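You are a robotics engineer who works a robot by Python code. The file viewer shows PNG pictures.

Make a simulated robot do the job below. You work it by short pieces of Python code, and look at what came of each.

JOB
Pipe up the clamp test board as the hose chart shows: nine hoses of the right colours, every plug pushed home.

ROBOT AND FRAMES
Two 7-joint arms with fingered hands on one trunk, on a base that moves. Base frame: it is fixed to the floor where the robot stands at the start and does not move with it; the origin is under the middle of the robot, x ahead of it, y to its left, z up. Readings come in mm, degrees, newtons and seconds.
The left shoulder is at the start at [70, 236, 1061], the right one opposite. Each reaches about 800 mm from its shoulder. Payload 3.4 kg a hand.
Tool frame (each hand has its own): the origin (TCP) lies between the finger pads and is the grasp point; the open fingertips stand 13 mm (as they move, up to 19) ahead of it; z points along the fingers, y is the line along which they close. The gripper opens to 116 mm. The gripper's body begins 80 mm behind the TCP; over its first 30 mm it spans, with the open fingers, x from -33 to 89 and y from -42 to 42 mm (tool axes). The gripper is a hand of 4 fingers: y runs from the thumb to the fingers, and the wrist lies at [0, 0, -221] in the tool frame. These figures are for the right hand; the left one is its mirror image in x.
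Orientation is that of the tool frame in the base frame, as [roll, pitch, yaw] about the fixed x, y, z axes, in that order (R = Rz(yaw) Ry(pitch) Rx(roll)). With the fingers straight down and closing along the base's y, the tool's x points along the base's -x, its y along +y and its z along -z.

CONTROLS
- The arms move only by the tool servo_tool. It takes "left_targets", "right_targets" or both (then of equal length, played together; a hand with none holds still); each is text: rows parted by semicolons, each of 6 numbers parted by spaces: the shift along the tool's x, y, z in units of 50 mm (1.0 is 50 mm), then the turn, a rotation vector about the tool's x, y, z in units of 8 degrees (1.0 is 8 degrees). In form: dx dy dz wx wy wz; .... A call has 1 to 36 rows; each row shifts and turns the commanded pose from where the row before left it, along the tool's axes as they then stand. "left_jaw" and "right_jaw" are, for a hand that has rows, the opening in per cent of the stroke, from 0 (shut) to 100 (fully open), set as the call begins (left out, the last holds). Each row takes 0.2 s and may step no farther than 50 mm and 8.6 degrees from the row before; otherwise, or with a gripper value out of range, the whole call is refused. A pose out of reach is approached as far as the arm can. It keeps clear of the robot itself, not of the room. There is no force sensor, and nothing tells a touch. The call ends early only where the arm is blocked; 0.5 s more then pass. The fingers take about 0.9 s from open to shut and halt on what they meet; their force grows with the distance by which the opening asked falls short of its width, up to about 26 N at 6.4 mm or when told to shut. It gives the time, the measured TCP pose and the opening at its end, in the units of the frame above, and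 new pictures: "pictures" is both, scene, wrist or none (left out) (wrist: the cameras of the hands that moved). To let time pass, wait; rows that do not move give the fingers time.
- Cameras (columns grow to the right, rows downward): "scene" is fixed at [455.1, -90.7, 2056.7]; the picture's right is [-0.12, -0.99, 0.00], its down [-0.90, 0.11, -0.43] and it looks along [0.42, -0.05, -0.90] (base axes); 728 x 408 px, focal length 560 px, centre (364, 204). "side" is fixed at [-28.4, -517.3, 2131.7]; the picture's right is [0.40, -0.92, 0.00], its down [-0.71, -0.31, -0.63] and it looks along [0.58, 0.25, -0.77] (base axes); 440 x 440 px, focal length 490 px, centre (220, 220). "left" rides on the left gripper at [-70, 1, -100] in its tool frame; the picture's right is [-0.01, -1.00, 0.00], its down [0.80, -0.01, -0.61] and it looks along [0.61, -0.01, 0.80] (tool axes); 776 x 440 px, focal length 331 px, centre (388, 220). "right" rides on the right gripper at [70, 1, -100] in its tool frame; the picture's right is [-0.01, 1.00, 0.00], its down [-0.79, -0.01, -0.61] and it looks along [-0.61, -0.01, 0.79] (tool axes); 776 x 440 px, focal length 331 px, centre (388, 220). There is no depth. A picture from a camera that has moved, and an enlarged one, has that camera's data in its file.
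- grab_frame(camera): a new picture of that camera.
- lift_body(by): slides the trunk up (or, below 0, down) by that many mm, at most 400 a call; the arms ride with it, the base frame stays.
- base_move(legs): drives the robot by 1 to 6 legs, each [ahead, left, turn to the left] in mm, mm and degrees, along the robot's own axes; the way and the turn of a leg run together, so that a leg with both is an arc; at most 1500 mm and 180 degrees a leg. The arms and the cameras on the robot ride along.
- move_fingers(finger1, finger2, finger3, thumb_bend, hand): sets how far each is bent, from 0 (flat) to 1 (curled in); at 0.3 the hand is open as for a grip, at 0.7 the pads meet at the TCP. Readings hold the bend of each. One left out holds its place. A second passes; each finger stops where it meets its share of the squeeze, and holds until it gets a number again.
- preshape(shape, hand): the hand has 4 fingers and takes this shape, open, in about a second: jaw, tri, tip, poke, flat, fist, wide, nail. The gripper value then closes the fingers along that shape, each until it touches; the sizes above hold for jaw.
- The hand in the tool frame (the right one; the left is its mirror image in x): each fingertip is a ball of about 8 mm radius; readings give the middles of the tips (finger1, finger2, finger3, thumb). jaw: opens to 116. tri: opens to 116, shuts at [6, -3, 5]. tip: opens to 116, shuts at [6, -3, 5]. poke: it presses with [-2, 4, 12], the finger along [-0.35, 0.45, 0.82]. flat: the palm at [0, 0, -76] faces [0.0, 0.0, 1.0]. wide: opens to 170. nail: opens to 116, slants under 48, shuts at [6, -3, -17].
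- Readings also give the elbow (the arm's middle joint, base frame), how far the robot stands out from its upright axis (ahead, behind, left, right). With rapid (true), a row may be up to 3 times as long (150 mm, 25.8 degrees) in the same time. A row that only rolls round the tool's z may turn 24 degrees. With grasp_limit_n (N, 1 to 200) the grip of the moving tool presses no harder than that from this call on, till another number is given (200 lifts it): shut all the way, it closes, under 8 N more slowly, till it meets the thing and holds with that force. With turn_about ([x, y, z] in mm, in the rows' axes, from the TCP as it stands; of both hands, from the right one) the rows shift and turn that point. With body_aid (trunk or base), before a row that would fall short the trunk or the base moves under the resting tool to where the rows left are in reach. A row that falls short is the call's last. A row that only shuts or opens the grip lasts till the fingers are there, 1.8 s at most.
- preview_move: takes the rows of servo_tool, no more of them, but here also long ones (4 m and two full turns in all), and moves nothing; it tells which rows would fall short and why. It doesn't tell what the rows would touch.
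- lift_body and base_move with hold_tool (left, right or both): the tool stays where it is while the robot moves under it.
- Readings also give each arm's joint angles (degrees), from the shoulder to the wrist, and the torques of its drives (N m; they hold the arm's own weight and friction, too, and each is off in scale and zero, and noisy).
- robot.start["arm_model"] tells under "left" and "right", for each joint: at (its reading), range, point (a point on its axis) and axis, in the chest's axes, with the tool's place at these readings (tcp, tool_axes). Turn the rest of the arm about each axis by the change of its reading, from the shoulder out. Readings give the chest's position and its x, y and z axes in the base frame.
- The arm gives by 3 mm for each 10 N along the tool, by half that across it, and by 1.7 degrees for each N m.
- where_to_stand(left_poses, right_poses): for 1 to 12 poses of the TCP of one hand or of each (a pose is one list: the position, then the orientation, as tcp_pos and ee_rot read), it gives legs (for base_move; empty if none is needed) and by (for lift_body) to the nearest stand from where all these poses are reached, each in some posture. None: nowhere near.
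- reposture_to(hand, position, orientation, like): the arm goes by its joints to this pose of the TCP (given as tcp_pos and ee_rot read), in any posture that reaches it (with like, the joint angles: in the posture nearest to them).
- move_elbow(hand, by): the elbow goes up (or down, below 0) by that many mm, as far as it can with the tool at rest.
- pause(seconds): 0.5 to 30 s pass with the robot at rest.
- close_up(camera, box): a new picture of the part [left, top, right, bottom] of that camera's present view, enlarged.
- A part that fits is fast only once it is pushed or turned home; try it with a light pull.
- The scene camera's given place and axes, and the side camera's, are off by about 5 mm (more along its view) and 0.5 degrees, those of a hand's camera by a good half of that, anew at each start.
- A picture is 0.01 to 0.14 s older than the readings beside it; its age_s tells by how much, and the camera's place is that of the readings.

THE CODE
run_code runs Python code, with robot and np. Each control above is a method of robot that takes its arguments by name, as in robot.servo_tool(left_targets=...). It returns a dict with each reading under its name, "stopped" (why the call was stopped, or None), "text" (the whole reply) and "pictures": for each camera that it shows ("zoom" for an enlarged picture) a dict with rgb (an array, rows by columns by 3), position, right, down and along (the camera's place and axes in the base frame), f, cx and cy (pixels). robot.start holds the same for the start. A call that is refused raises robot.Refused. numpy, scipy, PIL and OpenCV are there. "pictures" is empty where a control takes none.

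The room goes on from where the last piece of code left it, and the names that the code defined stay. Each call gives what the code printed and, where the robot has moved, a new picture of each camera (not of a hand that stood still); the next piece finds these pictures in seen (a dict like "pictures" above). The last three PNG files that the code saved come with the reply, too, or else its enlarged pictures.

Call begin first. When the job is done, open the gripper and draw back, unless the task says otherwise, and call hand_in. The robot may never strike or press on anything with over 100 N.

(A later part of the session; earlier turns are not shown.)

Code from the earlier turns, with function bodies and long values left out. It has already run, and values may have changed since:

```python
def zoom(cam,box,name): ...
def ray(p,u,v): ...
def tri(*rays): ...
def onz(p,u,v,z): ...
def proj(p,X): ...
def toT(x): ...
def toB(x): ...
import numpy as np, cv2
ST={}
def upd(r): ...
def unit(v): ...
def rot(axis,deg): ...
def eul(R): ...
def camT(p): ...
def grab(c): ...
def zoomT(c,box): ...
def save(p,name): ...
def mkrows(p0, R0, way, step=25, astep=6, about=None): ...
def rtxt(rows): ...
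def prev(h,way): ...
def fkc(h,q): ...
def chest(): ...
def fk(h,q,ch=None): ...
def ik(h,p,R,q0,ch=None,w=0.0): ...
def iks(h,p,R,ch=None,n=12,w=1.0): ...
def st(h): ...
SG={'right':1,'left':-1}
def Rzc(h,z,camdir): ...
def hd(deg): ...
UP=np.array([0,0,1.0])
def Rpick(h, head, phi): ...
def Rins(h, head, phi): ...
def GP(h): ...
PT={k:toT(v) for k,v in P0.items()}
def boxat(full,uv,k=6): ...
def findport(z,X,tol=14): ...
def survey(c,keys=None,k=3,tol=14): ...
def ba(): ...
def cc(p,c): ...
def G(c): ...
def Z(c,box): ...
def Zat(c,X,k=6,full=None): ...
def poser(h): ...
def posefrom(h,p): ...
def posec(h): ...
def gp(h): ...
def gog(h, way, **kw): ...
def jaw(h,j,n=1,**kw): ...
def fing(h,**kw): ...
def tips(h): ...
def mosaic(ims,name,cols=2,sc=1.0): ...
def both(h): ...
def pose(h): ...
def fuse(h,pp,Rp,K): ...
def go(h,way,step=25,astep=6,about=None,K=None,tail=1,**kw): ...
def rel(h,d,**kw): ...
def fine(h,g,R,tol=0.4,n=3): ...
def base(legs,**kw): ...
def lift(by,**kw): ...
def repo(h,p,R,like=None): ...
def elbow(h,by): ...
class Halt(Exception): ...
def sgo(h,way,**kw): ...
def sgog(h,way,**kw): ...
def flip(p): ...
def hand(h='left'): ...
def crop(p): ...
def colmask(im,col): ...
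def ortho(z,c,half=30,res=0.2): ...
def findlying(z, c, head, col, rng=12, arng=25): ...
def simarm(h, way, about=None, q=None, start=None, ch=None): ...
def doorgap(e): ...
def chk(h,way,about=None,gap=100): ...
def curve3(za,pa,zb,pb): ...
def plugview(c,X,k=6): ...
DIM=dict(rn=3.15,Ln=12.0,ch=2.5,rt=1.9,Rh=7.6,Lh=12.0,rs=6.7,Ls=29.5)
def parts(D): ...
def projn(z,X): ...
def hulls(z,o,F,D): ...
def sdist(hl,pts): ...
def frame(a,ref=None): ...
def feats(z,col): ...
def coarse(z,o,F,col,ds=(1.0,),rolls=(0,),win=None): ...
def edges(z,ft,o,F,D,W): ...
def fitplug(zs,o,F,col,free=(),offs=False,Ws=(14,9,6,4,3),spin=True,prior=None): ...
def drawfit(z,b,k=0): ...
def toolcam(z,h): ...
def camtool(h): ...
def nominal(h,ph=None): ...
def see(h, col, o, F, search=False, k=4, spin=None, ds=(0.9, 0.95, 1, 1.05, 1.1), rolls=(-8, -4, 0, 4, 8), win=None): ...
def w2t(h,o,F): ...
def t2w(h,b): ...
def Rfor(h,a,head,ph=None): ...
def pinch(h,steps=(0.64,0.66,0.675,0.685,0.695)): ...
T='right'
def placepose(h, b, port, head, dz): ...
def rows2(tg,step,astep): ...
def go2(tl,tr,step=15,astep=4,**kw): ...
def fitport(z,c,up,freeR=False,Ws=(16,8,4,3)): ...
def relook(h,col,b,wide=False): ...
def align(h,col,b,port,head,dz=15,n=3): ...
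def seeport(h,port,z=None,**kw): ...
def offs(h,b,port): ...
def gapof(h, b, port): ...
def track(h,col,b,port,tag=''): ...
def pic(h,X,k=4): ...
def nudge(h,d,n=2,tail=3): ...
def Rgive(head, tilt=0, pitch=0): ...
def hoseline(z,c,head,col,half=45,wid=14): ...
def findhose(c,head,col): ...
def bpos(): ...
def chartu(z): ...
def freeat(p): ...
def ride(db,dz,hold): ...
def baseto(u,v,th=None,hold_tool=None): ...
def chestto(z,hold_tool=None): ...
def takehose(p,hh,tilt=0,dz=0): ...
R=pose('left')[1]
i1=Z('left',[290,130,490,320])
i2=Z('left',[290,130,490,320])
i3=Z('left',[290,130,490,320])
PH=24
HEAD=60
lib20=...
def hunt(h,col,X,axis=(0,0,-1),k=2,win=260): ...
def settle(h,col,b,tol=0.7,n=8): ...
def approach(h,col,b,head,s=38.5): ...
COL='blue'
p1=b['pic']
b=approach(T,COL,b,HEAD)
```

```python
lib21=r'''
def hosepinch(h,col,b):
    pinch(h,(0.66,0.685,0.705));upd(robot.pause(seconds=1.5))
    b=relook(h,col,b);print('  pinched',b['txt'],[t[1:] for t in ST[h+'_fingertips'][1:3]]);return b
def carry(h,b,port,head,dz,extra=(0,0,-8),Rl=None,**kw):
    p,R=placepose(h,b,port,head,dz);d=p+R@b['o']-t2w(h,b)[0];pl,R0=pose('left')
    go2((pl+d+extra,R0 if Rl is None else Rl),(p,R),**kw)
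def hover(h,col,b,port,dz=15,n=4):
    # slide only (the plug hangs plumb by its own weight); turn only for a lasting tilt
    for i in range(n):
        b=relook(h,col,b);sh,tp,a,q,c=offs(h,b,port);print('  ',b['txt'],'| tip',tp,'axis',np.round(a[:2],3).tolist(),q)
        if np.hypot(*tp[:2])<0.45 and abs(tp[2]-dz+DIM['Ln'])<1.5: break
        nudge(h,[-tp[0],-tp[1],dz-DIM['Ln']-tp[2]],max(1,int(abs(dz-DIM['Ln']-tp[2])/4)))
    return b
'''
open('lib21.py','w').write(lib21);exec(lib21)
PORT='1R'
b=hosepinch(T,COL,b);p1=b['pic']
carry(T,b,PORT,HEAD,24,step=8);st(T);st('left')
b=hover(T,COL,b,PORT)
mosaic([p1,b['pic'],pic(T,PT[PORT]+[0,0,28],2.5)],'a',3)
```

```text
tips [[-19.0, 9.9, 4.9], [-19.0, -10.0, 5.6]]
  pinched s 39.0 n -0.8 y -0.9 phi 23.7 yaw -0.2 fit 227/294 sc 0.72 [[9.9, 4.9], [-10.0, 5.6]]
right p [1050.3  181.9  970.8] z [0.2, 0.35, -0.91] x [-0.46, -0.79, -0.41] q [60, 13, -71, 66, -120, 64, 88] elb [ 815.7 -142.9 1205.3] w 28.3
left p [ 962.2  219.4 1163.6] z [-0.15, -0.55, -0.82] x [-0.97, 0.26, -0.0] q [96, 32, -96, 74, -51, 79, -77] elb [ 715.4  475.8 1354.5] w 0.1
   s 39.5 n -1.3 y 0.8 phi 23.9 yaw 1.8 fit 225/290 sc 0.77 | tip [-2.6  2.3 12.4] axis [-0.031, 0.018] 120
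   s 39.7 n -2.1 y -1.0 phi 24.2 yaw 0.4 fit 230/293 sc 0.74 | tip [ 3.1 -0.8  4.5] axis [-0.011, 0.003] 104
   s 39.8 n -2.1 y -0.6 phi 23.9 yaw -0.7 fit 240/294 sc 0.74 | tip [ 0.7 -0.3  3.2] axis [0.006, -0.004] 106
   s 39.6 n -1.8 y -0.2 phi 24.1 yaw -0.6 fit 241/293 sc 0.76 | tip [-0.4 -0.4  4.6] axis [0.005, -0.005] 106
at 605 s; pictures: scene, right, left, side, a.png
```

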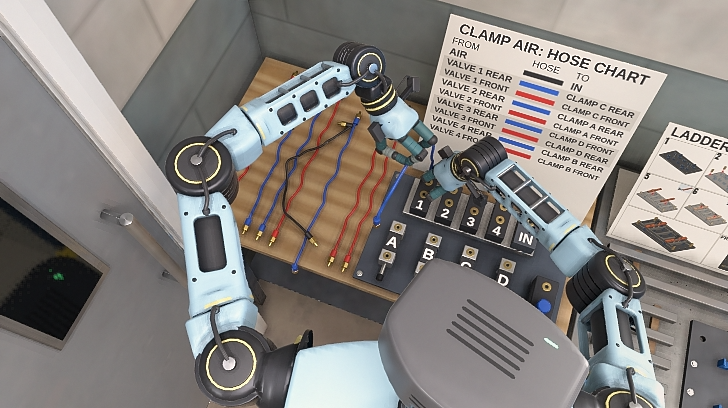

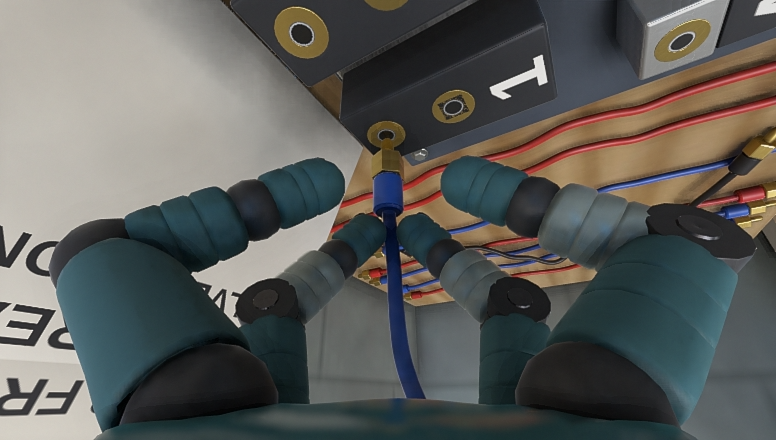

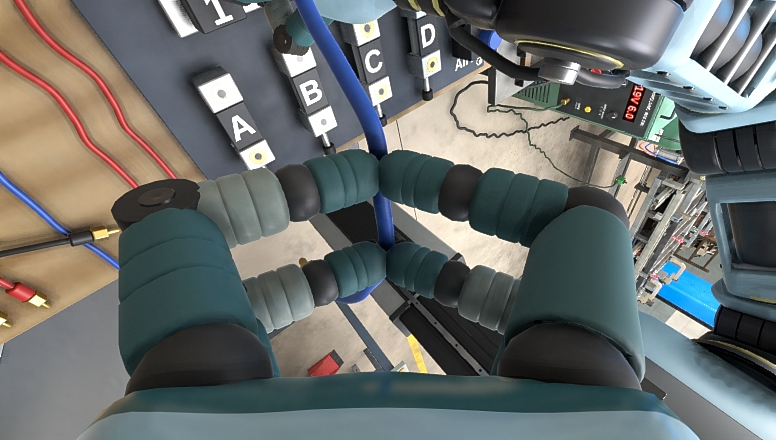

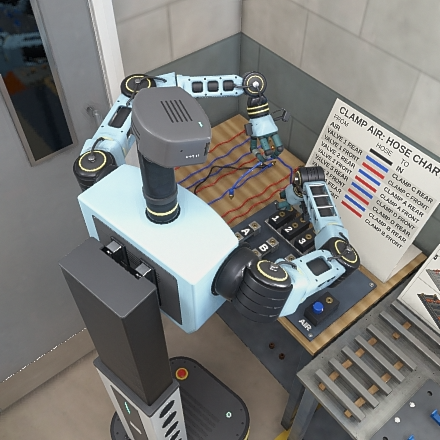

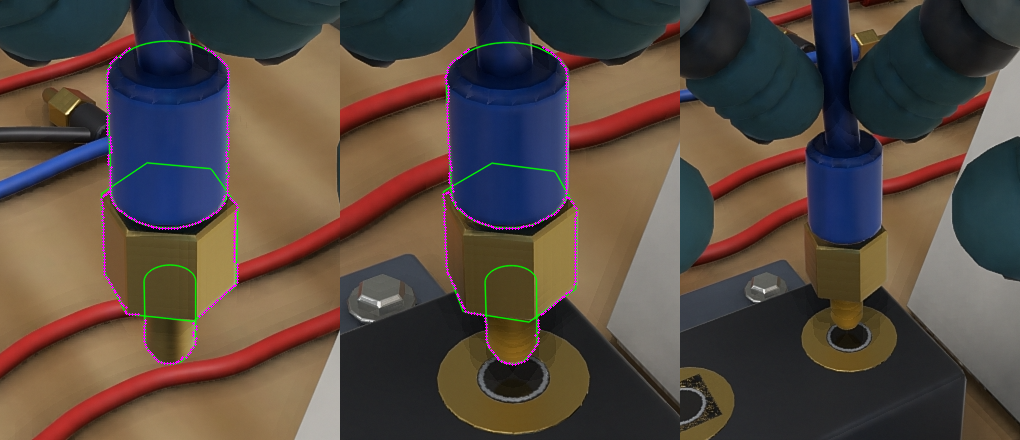

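```python
lib22=r'''
def pushhome(h,col,b,port,pre=(5,4),steps=(4,3,3,3,2,2,2,1.5,1.5,1.5,1.5),emax=10.5):
    pics=[];ST['nonip']=True;ok=False
    for i,d in enumerate(tuple(pre)+tuple(steps)):
        r=nudge(h,[0,0,-d],max(2,int(d/1.5)));b=track(h,col,b,port,'%4.1f'%d)
        if i in(len(pre)-1,len(pre)+2): pics.append(pic(h,PT[port]+[0,0,22],3))
        if b['sh'][2]<1.0 and ST['e'][2]>8.3: ok=True;break
        if np.hypot(*b['aw'][:2])>0.16 or ST['e'][2]>emax or r['stopped'] or (b['sh'][2]>8 and ST['e'][2]>3.5 and i>=len(pre)): break
    pics.append(pic(h,PT[port]+[0,0,22],3));ST['nonip']=False
    return b,ok,pics
'''
open('lib22.py','w').write(lib22);exec(lib22)
rel('left',[0,0,-10])
b,ok,pics=pushhome(T,COL,b,PORT);print(ok);mosaic(pics,'a',4)
```

```text
5.0 s 39.2 n -1.5 y 2.1 phi 24.7 yaw -4.4 fit 181/254 sc 0.64 gap 9.7 lat 0.9 [0.055, -0.047] 94 e [0.1 1.1 1. ] [[9.9, 4.9], [-10.0, 5.6]] [2.76, -0.02, -0.3]
 4.0 s 36.4 n 4.1 y 0.3 phi 17.6 yaw -2.3 fit 180/259 sc 0.65 gap 7.6 lat 0.4 [0.087, 0.078] 89 e [-0.6  0.2  0.7] [[9.9, 4.9], [-8.9, 5.6]] [2.43, -0.05, -0.1]
 4.0 s 34.0 n 5.7 y 0.1 phi 16.0 yaw -1.7 fit 182/264 sc 0.63 gap 6.6 lat 0.2 [0.09, 0.109] 86 e [-0.3  0.5  2.4] [[11.1, 4.5], [-7.9, 3.9]] [1.96, -0.14, 0.03]
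 3.0 s 35.0 n 4.5 y -0.3 phi 16.0 yaw -0.9 fit 176/248 sc 0.61 gap 5.9 lat 0.3 [0.079, 0.114] 83 e [-0.7 -0.2  5.2] [[9.8, 5.5], [-9.5, 4.7]] [1.42, -0.03, 0.78]
 3.0 s 35.1 n 3.3 y -1.2 phi 15.9 yaw 0.9 fit 179/241 sc 0.61 gap 5.5 lat 0.1 [0.057, 0.133] 84 e [ 1.  -0.9  5.9] [[9.8, 5.5], [-9.5, 4.7]] [0.73, 0.11, 1.33]
 3.0 s 33.5 n 3.8 y -1.1 phi 16.5 yaw -0.1 fit 181/248 sc 0.62 gap 5.3 lat 0.2 [0.069, 0.119] 84 e [0.4 1.4 8.8] [[9.2, 4.1], [-10.1, 4.1]] [0.33, 0.12, 1.74]
 2.0 s 33.2 n 4.1 y -0.9 phi 16.2 yaw 0.0 fit 184/241 sc 0.61 gap 5.3 lat 0.1 [0.072, 0.128] 83 e [-0.5  0.6  9.7] [[9.2, 4.1], [-10.1, 4.1]] [-0.51, 0.17, 2.06]
 2.0 s 33.8 n 4.2 y 1.2 phi 19.3 yaw -4.0 fit 180/245 sc 0.61 gap 4.1 lat 0.4 [0.11, 0.05] 82 e [ 0.6  2.2 12. ] [[10.1, 6.3], [-7.6, 6.1]] [-1.52, 0.2, 2.92]
False
at 617 s; pictures: scene, right, left, side, a.png
```

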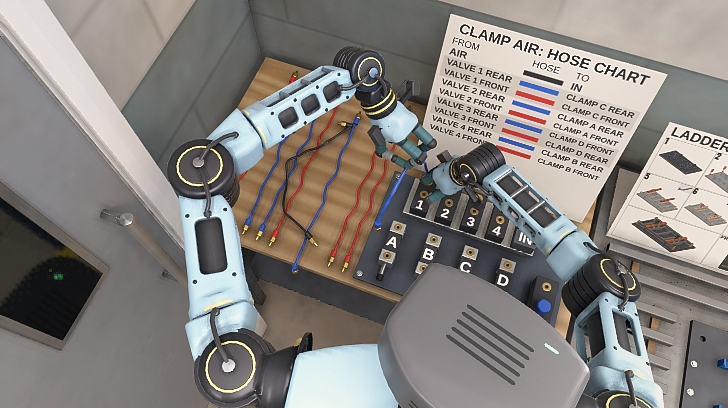

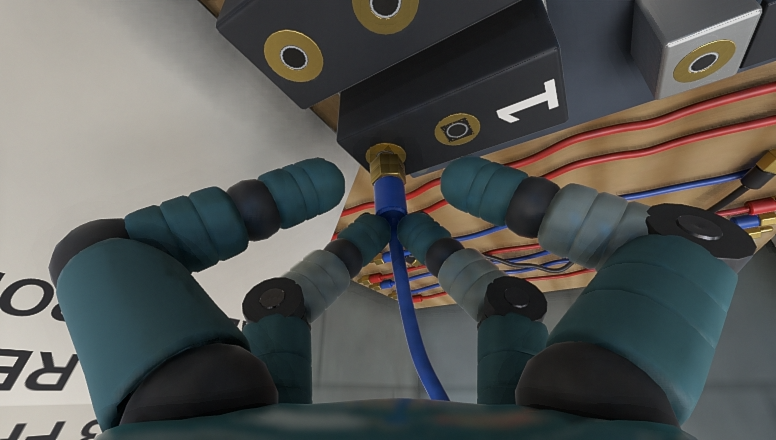

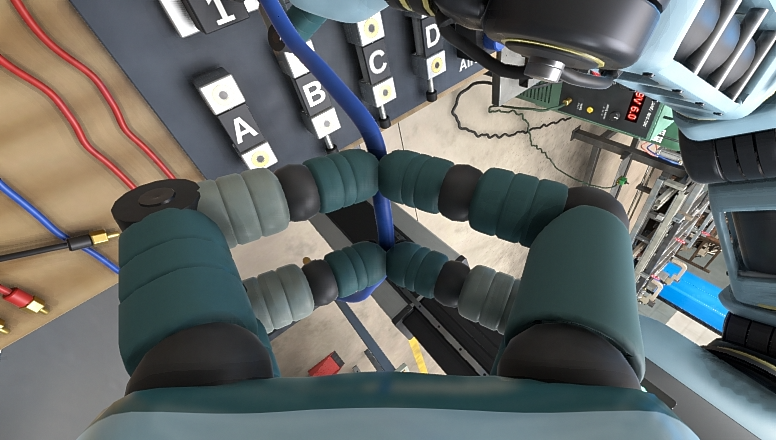

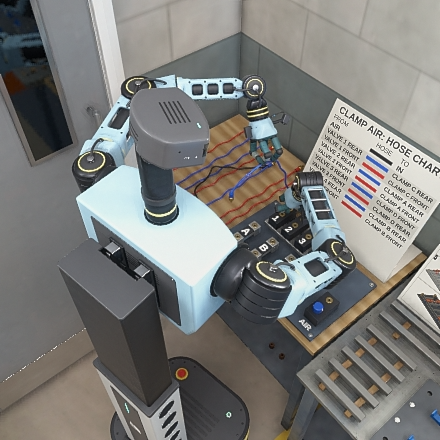

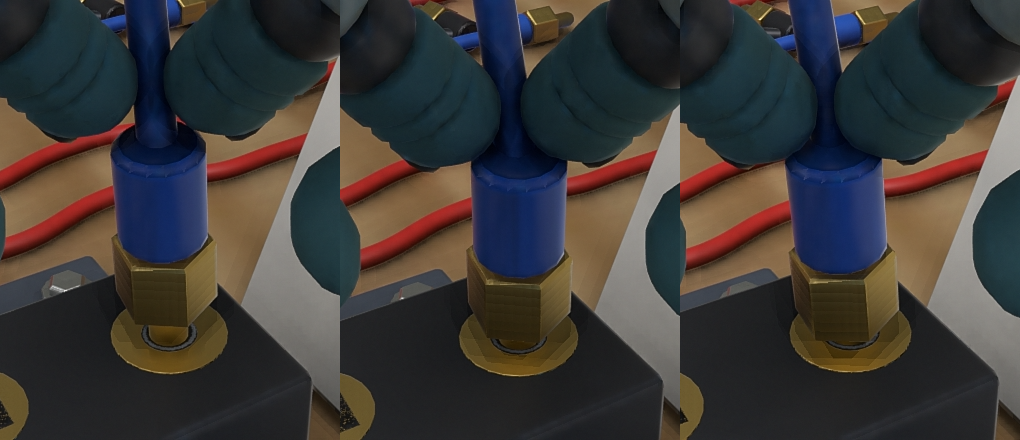

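```python
lib23=r'''
def upright(h,col,b,port,n=3,tol=0.03,gain=30):
    for i in range(n):
        a=b['aw']
        if np.hypot(*a[:2])<tol: break
        d=np.r_[a[:2]*gain,0];d*=min(1,3.0/np.linalg.norm(d));nudge(h,d,2);b=track(h,col,b,port,' up ')
    return b
'''
open('lib23.py','w').write(lib23);exec(lib23)
ST['nonip']=True
nudge(T,[0,0,-0+9],4);b=track(T,COL,b,PORT,'ease')
b=upright(T,COL,b,PORT);p1=pic(T,PT[PORT]+[0,0,22],3);save(p1,'a')
```

```text
ease s 35.5 n 0.3 y 1.1 phi 22.9 yaw -3.4 fit 168/222 sc 0.58 gap 4.2 lat 0.4 [0.059, -0.013] 81 e [0.8 0.4 4. ] [[9.0, 6.6], [-8.8, 7.6]] [1.61, 0.21, 0.62]
 up  s 35.0 n 1.0 y 0.8 phi 22.6 yaw -0.5 fit 174/225 sc 0.63 gap 4.1 lat 0.1 [0.018, 0.016] 82 e [ 0.3 -0.   3.5] [[9.0, 6.6], [-8.6, 5.8]] [1.62, -0.08, 0.51]
at 620 s; pictures: scene, side, a.png
```

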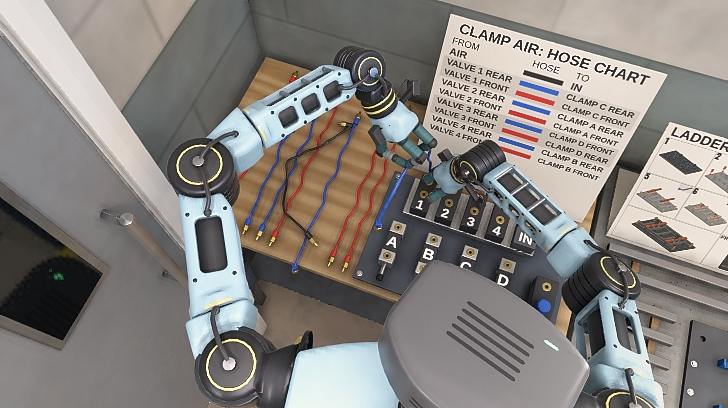

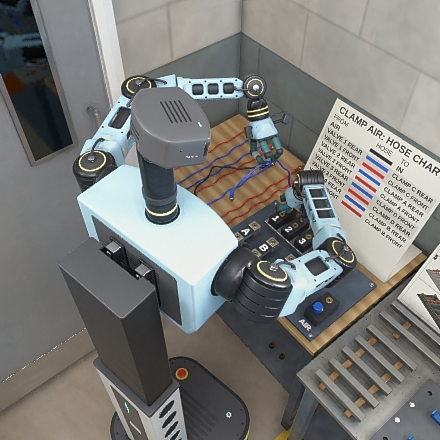

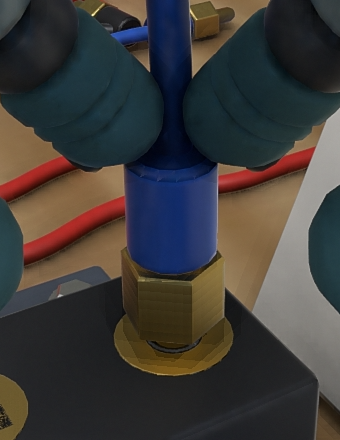

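```python
lib24=r'''
def press(h,col,b,port,emax=12,n=14):
    ST['nonip']=True;ok=False;last=None
    for i in range(n):
        a=b['aw'];ez=ST['e'][2];tl=np.hypot(*a[:2]);d=np.r_[a[:2]*22,0]
        if np.linalg.norm(d)>2: d*=2/np.linalg.norm(d)
        if tl<0.02 or ez<1.2: d*=0
        d[2]=-(3 if ez<4.5 else 2) if (tl<0.09 or ez<3) else 0
        if b['sh'][2]<1.0: d[2]=-1.5
        r=nudge(h,d,2);b=track(h,col,b,port,'%4.1f'%d[2])
        if b['sh'][2]<0.9 and ST['e'][2]>9: ok=True;break
        if np.hypot(*b['aw'][:2])>0.2 or ST['e'][2]>emax or r['stopped'] or b['n']<70: break
    ST['nonip']=False;return b,ok
'''
open('lib24.py','w').write(lib24);exec(lib24)
b,ok=press(T,COL,b,PORT);print(ok);save(pic(T,PT[PORT]+[0,0,22],3),'a')
```

```text
-3.0 s 33.2 n -0.5 y 2.1 phi 24.1 yaw -1.7 fit 169/223 sc 0.61 gap 3.9 lat 0.2 [0.022, -0.018] 81 e [0.2 0.3 3.6] [[12.3, 5.0], [-8.2, 3.9]] [1.38, 0.04, 0.47]
-3.0 s 34.1 n -1.4 y -0.7 phi 26.5 yaw 3.0 fit 144/213 sc 0.62 gap 3.6 lat 0.4 [-0.066, -0.008] 81 e [-0.4 -0.3  7. ] [[8.8, 6.3], [-10.3, 5.7]] [0.19, -0.16, 1.38]
-2.0 s 33.7 n -5.5 y -0.5 phi 41.9 yaw 1.3 fit 128/218 sc 0.62 gap -4.6 lat 0.1 [-0.174, -0.252] 80 e [0.4 1.4 5.5] [[8.8, 6.3], [-10.3, 5.7]] [0.76, -0.02, 1.15]
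False
at 624 s; pictures: scene, right, side, a.png
```

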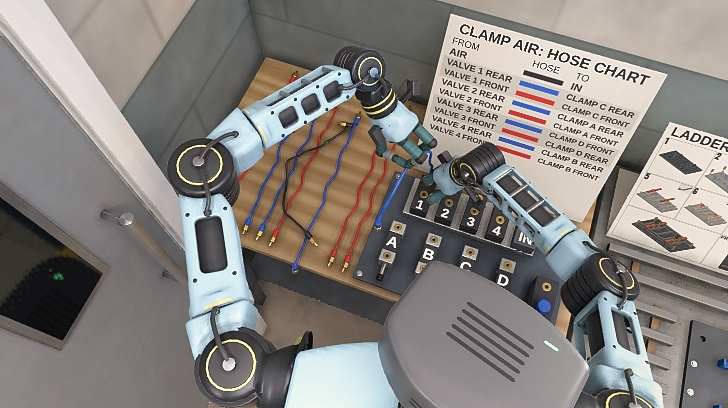

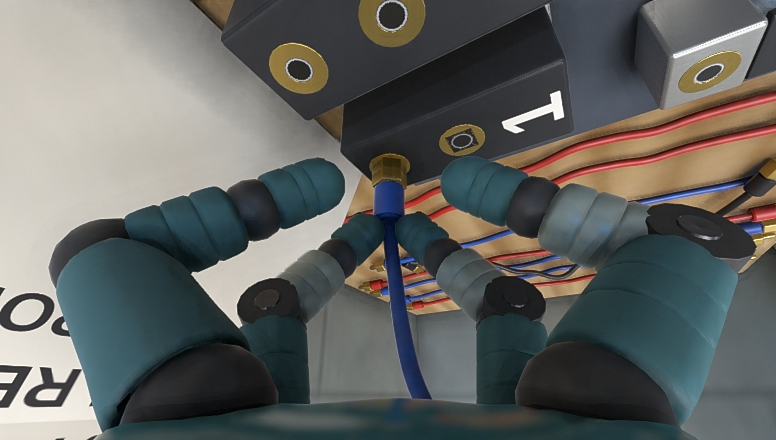

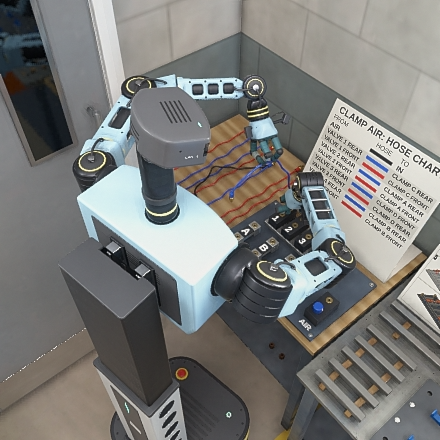

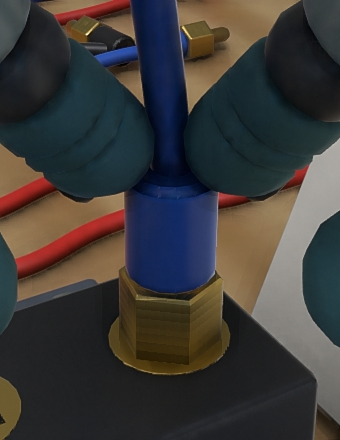

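```python
import glob,os
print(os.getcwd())
fs=sorted(glob.glob('lib*.py'),key=lambda s:int(''.join(c for c in s if c.isdigit()) or 0))
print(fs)
tot=0
for f in fs[:9]:
    t=open(f).read(); tot+=len(t)
    print('#####',f); print(t)
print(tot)
```

```text
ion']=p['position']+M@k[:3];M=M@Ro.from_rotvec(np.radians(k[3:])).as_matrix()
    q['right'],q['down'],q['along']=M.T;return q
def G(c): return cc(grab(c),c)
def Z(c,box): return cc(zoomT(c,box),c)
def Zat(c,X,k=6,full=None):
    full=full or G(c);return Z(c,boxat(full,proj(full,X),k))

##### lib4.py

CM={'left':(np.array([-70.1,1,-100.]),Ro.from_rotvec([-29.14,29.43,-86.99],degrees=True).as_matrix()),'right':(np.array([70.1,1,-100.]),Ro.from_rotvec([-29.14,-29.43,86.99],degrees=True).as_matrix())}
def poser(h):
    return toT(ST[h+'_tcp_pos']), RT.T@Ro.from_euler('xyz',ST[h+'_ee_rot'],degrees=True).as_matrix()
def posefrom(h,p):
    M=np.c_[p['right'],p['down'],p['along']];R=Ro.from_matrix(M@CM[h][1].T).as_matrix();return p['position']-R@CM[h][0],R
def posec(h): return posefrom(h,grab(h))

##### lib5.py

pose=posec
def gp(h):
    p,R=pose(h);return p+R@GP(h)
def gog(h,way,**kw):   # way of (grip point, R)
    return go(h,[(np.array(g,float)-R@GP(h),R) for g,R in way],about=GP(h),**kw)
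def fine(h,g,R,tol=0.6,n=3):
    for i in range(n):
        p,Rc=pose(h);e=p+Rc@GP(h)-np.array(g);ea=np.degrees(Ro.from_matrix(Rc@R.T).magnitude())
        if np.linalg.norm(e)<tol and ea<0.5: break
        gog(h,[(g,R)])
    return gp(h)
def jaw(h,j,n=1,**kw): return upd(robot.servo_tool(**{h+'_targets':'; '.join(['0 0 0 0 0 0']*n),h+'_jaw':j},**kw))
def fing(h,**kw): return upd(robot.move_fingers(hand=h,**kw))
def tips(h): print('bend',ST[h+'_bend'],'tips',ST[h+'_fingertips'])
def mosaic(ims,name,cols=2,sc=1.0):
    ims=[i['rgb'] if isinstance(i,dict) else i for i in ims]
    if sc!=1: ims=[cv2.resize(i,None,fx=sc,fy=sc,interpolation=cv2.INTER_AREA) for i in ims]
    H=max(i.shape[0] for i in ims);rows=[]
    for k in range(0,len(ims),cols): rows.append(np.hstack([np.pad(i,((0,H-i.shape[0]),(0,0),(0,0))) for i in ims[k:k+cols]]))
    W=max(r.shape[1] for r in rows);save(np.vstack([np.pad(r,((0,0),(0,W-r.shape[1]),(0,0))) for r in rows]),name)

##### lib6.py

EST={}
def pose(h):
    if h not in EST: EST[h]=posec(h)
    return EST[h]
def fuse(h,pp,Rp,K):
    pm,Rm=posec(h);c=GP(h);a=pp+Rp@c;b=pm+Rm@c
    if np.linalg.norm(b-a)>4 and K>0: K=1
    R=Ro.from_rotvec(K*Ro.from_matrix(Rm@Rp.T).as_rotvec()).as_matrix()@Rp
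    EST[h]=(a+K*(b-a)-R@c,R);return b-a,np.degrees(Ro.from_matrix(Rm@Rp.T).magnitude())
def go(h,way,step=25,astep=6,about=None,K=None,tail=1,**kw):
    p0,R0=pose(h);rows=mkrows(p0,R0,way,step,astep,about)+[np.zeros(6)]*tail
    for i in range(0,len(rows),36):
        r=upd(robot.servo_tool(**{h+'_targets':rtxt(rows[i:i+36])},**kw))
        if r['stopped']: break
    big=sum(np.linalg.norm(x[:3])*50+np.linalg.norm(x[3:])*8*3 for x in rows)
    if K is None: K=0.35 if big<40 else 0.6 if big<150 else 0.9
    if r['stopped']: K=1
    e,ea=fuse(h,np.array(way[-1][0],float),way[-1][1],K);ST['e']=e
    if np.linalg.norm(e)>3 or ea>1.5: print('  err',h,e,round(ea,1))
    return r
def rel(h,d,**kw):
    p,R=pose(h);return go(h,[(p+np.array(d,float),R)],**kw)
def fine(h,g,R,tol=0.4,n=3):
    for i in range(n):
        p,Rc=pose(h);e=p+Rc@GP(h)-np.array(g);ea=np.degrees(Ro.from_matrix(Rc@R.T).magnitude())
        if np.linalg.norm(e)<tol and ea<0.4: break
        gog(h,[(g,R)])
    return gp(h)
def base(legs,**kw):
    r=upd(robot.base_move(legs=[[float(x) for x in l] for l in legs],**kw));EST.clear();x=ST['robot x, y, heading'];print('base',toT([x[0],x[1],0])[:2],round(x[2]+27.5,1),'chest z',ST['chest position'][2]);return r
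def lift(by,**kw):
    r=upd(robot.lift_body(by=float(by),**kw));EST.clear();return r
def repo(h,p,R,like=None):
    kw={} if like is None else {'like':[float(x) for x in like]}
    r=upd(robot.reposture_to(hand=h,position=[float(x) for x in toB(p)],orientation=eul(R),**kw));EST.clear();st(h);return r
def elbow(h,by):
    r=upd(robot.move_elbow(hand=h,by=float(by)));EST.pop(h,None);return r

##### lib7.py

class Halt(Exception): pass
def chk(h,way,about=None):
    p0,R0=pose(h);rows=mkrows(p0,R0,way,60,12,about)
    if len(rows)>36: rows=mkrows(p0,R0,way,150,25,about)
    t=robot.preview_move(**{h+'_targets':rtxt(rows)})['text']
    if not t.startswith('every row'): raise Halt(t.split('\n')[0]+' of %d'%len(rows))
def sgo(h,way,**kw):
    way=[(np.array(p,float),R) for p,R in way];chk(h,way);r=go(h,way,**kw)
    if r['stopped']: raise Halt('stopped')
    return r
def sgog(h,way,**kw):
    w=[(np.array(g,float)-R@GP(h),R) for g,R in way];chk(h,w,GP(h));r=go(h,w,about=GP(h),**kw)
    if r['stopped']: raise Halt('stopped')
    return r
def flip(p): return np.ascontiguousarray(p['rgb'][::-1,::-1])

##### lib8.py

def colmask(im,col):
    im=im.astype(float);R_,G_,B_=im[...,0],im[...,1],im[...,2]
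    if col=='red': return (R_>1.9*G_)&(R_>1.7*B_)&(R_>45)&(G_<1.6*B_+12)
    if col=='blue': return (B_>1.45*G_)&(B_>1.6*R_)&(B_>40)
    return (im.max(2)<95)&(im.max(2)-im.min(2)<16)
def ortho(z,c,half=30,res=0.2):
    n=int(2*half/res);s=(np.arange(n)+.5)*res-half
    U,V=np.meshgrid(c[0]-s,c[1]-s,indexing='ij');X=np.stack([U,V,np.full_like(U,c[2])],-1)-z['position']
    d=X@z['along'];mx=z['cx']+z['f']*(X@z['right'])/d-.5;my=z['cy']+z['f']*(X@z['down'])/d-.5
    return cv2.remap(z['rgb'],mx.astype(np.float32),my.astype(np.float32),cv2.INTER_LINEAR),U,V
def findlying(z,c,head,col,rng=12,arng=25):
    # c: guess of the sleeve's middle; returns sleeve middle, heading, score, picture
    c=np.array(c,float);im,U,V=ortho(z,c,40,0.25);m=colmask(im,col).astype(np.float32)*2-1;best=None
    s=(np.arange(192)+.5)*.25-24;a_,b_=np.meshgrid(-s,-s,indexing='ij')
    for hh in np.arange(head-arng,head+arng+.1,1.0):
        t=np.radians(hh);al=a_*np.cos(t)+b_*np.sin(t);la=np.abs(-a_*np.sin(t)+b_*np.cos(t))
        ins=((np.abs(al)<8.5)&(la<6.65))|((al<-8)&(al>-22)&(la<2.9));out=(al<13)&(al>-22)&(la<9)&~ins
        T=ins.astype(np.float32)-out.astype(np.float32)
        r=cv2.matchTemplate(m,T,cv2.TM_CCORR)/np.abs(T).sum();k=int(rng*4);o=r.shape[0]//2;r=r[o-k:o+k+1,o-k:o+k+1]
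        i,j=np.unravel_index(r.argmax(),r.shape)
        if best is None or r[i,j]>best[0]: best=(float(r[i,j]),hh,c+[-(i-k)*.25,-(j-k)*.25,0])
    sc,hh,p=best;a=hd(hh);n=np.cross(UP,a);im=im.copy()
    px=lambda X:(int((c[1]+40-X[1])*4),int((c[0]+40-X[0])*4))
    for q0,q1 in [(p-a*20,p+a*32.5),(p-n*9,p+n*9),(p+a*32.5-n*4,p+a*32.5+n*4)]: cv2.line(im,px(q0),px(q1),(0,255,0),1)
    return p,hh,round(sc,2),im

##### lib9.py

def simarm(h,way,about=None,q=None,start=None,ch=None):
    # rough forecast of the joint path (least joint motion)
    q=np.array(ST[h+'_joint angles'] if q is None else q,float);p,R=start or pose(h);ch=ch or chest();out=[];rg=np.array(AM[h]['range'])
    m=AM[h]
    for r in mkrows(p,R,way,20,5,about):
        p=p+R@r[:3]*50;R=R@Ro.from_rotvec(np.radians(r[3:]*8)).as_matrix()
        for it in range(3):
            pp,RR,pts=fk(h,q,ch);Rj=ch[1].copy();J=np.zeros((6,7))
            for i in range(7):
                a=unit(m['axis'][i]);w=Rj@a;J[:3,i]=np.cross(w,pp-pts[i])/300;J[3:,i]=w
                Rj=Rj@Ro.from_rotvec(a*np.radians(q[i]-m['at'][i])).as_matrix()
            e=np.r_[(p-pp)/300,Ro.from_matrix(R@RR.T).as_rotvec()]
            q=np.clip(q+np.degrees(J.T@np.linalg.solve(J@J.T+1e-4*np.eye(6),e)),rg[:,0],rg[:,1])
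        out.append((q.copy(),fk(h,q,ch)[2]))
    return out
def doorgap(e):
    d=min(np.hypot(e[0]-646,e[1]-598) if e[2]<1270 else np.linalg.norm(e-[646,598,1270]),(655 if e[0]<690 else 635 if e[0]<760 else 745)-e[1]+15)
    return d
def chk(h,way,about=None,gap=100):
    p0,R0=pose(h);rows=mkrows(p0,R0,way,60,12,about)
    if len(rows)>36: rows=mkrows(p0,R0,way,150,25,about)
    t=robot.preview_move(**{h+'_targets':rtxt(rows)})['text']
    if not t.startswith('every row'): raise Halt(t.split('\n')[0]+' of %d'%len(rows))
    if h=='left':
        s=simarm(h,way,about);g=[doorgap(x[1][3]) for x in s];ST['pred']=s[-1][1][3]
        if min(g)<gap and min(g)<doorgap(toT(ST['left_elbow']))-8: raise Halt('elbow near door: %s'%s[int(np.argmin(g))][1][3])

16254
at 624 s; pictures: none, as the robot has not moved
```

```python
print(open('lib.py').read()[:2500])
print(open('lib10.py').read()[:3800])
ST['nonip']=True
o,F=w2t(T,PT['1R']+[0,0,.3],frame([0,0,-1]))
b=see(T,COL,o,F,search=False,spin=True)
b=track(T,COL,b,'1R')
mosaic([b['pic'],pic(T,PT['1R']+[0,0,22],3)],'a')
save(G('scene'),'b');save(G('side'),'c')
st('left');st('right')
```

```text
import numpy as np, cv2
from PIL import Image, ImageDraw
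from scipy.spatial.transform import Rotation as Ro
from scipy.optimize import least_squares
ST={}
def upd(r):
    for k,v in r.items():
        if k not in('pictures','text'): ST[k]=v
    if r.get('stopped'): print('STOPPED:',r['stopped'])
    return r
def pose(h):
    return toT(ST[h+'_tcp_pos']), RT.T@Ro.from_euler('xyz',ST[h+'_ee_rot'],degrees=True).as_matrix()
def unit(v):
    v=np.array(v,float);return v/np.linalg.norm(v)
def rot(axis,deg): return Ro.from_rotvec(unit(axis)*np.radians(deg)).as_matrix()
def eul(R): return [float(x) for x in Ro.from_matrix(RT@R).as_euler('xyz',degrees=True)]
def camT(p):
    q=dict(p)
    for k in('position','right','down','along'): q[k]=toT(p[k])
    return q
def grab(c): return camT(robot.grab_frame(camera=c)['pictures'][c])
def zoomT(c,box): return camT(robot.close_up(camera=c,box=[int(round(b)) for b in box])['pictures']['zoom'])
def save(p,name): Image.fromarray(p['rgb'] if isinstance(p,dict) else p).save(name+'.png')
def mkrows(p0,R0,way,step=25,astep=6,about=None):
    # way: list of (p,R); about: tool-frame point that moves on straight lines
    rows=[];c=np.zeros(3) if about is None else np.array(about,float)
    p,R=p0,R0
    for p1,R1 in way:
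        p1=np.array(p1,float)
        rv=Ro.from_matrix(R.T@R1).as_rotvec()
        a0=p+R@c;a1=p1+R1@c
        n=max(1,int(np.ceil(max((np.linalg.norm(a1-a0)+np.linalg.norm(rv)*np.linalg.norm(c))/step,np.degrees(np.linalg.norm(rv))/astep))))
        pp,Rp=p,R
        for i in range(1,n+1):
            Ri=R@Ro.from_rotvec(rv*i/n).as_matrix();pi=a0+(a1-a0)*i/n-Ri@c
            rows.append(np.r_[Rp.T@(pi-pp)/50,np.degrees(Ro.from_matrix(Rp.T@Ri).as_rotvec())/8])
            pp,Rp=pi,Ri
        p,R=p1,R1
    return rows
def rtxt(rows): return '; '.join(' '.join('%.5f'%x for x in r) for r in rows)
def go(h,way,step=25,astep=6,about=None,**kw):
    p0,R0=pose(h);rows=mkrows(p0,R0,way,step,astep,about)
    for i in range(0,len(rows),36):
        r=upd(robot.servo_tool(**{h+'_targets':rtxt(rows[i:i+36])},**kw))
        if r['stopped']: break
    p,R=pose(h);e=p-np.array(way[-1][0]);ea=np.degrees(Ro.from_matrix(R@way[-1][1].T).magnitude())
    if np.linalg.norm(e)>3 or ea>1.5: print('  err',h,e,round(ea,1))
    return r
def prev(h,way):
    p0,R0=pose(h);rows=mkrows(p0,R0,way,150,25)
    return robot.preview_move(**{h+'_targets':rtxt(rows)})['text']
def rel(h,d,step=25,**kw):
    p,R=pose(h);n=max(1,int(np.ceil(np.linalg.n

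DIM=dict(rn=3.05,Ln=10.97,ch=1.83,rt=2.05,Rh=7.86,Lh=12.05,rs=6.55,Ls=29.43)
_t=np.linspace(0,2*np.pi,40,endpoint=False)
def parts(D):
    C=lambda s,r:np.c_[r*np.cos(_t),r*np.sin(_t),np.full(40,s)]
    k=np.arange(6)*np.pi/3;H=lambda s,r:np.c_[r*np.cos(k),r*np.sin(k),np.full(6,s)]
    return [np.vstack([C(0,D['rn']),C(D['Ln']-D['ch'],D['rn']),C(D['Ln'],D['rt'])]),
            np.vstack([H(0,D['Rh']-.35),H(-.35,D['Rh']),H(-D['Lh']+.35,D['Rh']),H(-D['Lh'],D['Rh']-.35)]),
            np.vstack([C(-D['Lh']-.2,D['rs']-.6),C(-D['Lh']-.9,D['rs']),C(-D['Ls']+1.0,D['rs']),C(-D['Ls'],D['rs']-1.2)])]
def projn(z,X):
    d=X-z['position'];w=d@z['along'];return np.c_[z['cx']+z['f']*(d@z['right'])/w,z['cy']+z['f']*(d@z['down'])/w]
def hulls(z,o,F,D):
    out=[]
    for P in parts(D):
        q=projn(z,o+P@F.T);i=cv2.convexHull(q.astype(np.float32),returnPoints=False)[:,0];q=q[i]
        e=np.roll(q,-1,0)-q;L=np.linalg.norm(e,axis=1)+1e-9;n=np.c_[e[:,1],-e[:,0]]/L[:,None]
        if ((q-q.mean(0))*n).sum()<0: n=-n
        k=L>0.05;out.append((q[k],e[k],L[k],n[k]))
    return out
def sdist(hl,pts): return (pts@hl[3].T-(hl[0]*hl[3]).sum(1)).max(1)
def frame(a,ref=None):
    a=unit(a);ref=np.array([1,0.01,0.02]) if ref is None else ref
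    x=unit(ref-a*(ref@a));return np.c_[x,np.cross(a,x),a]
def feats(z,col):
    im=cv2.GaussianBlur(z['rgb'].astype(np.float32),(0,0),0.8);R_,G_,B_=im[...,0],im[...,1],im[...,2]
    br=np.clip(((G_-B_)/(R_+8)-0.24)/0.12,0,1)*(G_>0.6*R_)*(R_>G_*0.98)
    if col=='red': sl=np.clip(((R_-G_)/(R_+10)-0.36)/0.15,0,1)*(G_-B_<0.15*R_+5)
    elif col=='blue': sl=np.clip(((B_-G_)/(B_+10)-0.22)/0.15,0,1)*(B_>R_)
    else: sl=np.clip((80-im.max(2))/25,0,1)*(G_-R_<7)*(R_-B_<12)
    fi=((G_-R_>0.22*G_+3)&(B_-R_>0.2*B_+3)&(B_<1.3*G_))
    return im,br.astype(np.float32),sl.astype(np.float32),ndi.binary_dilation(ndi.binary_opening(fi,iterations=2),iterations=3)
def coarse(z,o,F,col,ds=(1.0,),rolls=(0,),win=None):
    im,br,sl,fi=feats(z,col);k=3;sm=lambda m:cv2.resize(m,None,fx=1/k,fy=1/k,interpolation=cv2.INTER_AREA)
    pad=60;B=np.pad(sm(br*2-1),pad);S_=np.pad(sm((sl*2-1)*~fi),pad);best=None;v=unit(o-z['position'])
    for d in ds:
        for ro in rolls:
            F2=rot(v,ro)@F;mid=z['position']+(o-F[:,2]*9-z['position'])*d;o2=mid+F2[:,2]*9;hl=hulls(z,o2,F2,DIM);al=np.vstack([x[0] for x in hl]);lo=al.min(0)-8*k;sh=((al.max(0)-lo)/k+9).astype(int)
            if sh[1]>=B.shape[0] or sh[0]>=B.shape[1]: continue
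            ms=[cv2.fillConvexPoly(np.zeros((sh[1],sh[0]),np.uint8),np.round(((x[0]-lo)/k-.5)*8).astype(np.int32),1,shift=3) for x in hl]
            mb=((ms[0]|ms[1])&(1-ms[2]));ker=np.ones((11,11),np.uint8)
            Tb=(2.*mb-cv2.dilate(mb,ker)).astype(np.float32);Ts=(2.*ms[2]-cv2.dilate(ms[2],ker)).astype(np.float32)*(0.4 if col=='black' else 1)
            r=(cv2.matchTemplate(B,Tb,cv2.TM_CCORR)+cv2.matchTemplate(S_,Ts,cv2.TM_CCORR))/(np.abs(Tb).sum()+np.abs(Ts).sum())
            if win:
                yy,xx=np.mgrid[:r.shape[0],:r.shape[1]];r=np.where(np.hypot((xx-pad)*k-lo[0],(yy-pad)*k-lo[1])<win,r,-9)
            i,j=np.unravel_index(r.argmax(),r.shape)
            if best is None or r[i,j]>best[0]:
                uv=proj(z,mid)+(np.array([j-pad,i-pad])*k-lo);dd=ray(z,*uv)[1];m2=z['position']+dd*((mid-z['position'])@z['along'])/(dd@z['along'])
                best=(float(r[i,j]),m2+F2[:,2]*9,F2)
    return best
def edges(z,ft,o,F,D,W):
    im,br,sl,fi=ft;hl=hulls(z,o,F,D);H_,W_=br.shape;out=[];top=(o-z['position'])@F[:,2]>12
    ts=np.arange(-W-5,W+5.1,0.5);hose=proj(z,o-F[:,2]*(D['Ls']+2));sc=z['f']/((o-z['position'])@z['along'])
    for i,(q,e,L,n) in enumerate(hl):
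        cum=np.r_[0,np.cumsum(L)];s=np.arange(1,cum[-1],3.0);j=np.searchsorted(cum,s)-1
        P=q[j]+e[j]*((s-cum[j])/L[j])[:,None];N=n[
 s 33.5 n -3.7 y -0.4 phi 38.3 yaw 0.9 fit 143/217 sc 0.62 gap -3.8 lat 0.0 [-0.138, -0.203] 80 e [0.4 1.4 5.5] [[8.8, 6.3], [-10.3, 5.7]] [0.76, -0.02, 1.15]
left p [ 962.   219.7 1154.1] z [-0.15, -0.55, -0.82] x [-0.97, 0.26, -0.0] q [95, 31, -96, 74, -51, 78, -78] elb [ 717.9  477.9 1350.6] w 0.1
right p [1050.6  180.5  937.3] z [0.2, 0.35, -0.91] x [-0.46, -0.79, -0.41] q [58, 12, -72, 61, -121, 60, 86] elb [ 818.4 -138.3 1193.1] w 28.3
at 624 s; pictures: a.png, b.png, c.png
```

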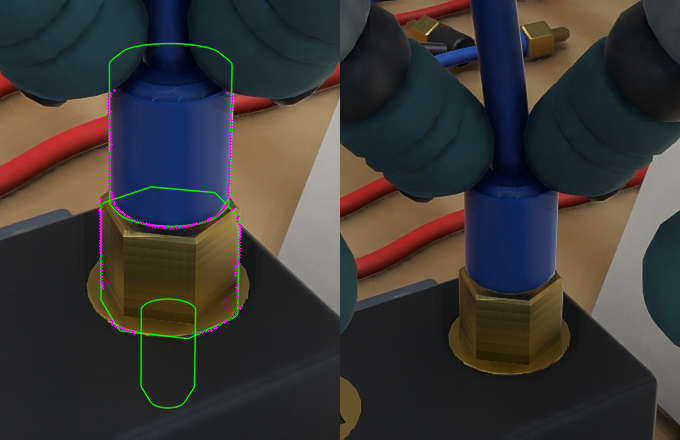

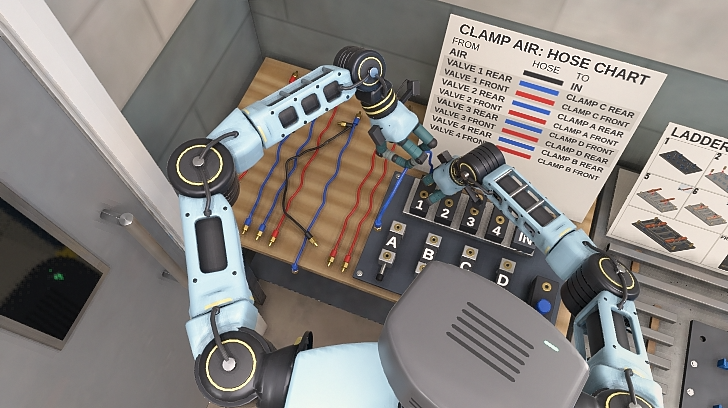

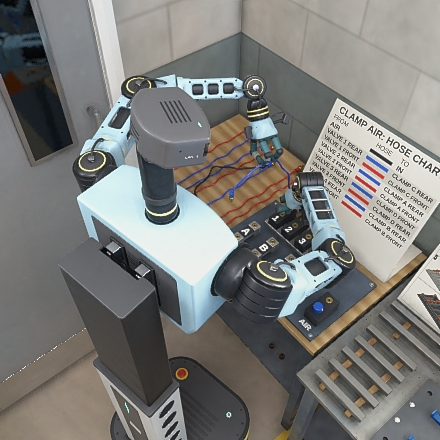

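```python
src='''
def seat(h,col,port,gaps=(0.5,5.5),tag='',k=4,quiet=False):
    # fit tied to the port's axis: gives gap and tilt of a plug that stands in the socket
    old=ST.get('nonip');ST['nonip']=True;p,R=posec(h);c=R.T@(PT[port]-p);up=R.T@UP;ct=camtool(h)
    z=toolcam(zoomT(h,boxat(ct,proj(ct,c+up*9),k)),h);q=0
    try:
        r=fitport(z,c,up)
        if r is not None and r[2]>45 and np.linalg.norm(r[0]-c)<3:
            v=unit(r[0]-ct['position']);d=r[0]-c;c=r[0]-v*(d@v)*0.7;q=r[2]
    except Exception as e: pass
    def prior(o,F):
        a=F[:,2];t=((c-o)@up)/(a@up);x=o+a*max(t,0)-c;x=x-up*(x@up);ti=a+up;return np.r_[np.tile(x*1.5,8),np.tile(ti*9,4)]
    best=None
    for g in gaps:
        b=fitplug([z],c+up*g,frame(-up),col,spin=True,Ws=(12,8,5,4,3),prior=prior)
        if best is None or b['n']>best['n']: best=b
    b=best;b['z']=z;b['a']=b['F'][:,2];b['pic']=drawfit(z,b)[::-1,::-1];b['sh']=R@(b['o']-c);b['aw']=R@b['a'];ST['nonip']=old
    d=GP(h)-b['o'];a=b['a'];n=unit(np.cross([0,1,0],a))*SG[h]
    b['txt']='s %.1f n %.1f y %.1f fit %d/%d'%(-d@a,-d@n,-(d-a*(d@a))[1],b['n'],b['tot'])
    if not quiet: print(tag,b['txt'],'gap %.1f lat %.1f'%(b['sh'][2],np.hypot(*b['sh'][:2])),b['aw'][:2].round(3).tolist(),q,'e',ST['e'],[t[1:] for t in ST[h+'_fingertips'][1:3]])
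    return b
'''
open('lib25.py','w').write(src);exec(src)
import time;t0=time.time()
b=seat(T,COL,'1R');print(time.time()-t0);ims=[b['pic']]
for d in (2,2):
    nudge(T,[0,0,-d],2);b=seat(T,COL,'1R',(0.5,));ims.append(b['pic'])
mosaic(ims,'a',3)
```

```text
s 34.6 n -2.0 y -0.6 fit 183/237 gap -0.3 lat 0.1 [-0.031, -0.004] 81 e [0.4 1.4 5.5] [[8.8, 6.3], [-10.3, 5.7]]
6.46647047996521
 s 34.6 n -2.1 y -0.5 fit 184/237 gap -0.2 lat 0.2 [-0.022, 0.004] 80 e [-0.1  0.2  7.1] [[8.8, 6.3], [-10.3, 5.7]]
 s 33.5 n -1.4 y 0.4 fit 184/239 gap -0.2 lat 0.2 [-0.008, -0.002] 80 e [0.6 1.  8.1] [[9.1, 5.6], [-9.7, 4.3]]
at 626 s; pictures: scene, side, a.png
```

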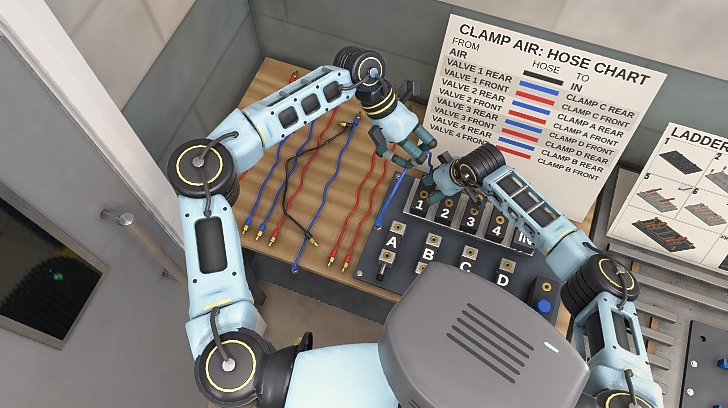

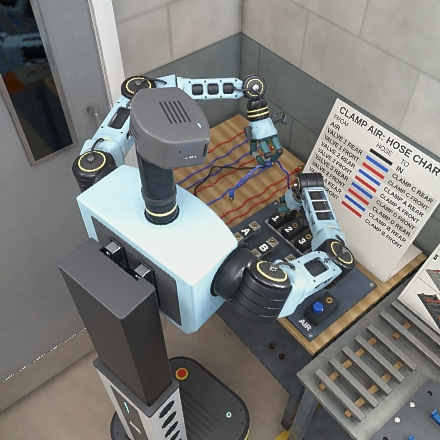

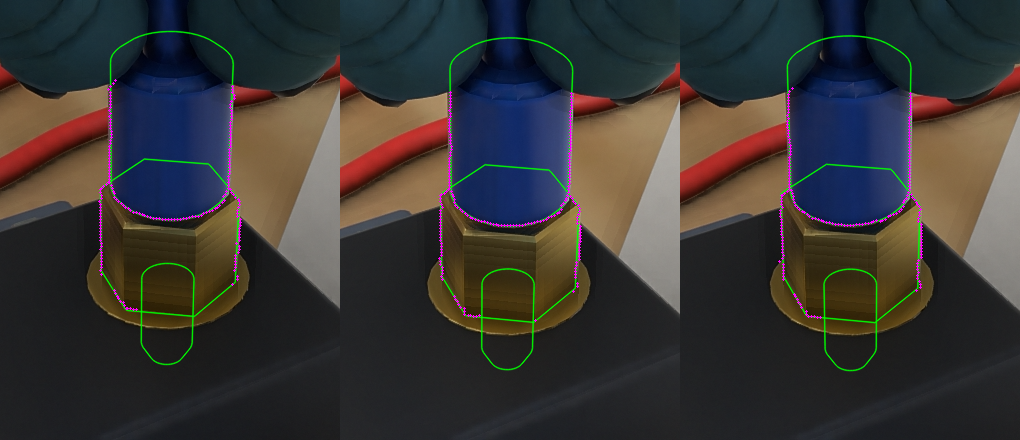

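```python
nudge(T,[0,0,11],4);fing(T,finger2=0.66,finger3=0.66);fing(T,finger2=0.58,finger3=0.58);upd(robot.pause(seconds=1.0))
b=seat(T,COL,'1R',(0.5,))
mosaic([flip(G('right')),flip(G('left'))],'a',1)
mosaic([Zat('scene',np.array([980,190,1000.]),3),Zat('side',np.array([980,190,1000.]),3)],'b',2)
```

```text
s 36.6 n -1.5 y 0.9 fit 201/276 gap 0.8 lat 1.0 [-0.003, 0.006] 84 e [ 0.4 -0.7  1.8] [[26.5, 5.0], [-27.0, 5.1]]
at 632 s; pictures: scene, right, side, a.png, b.png
```

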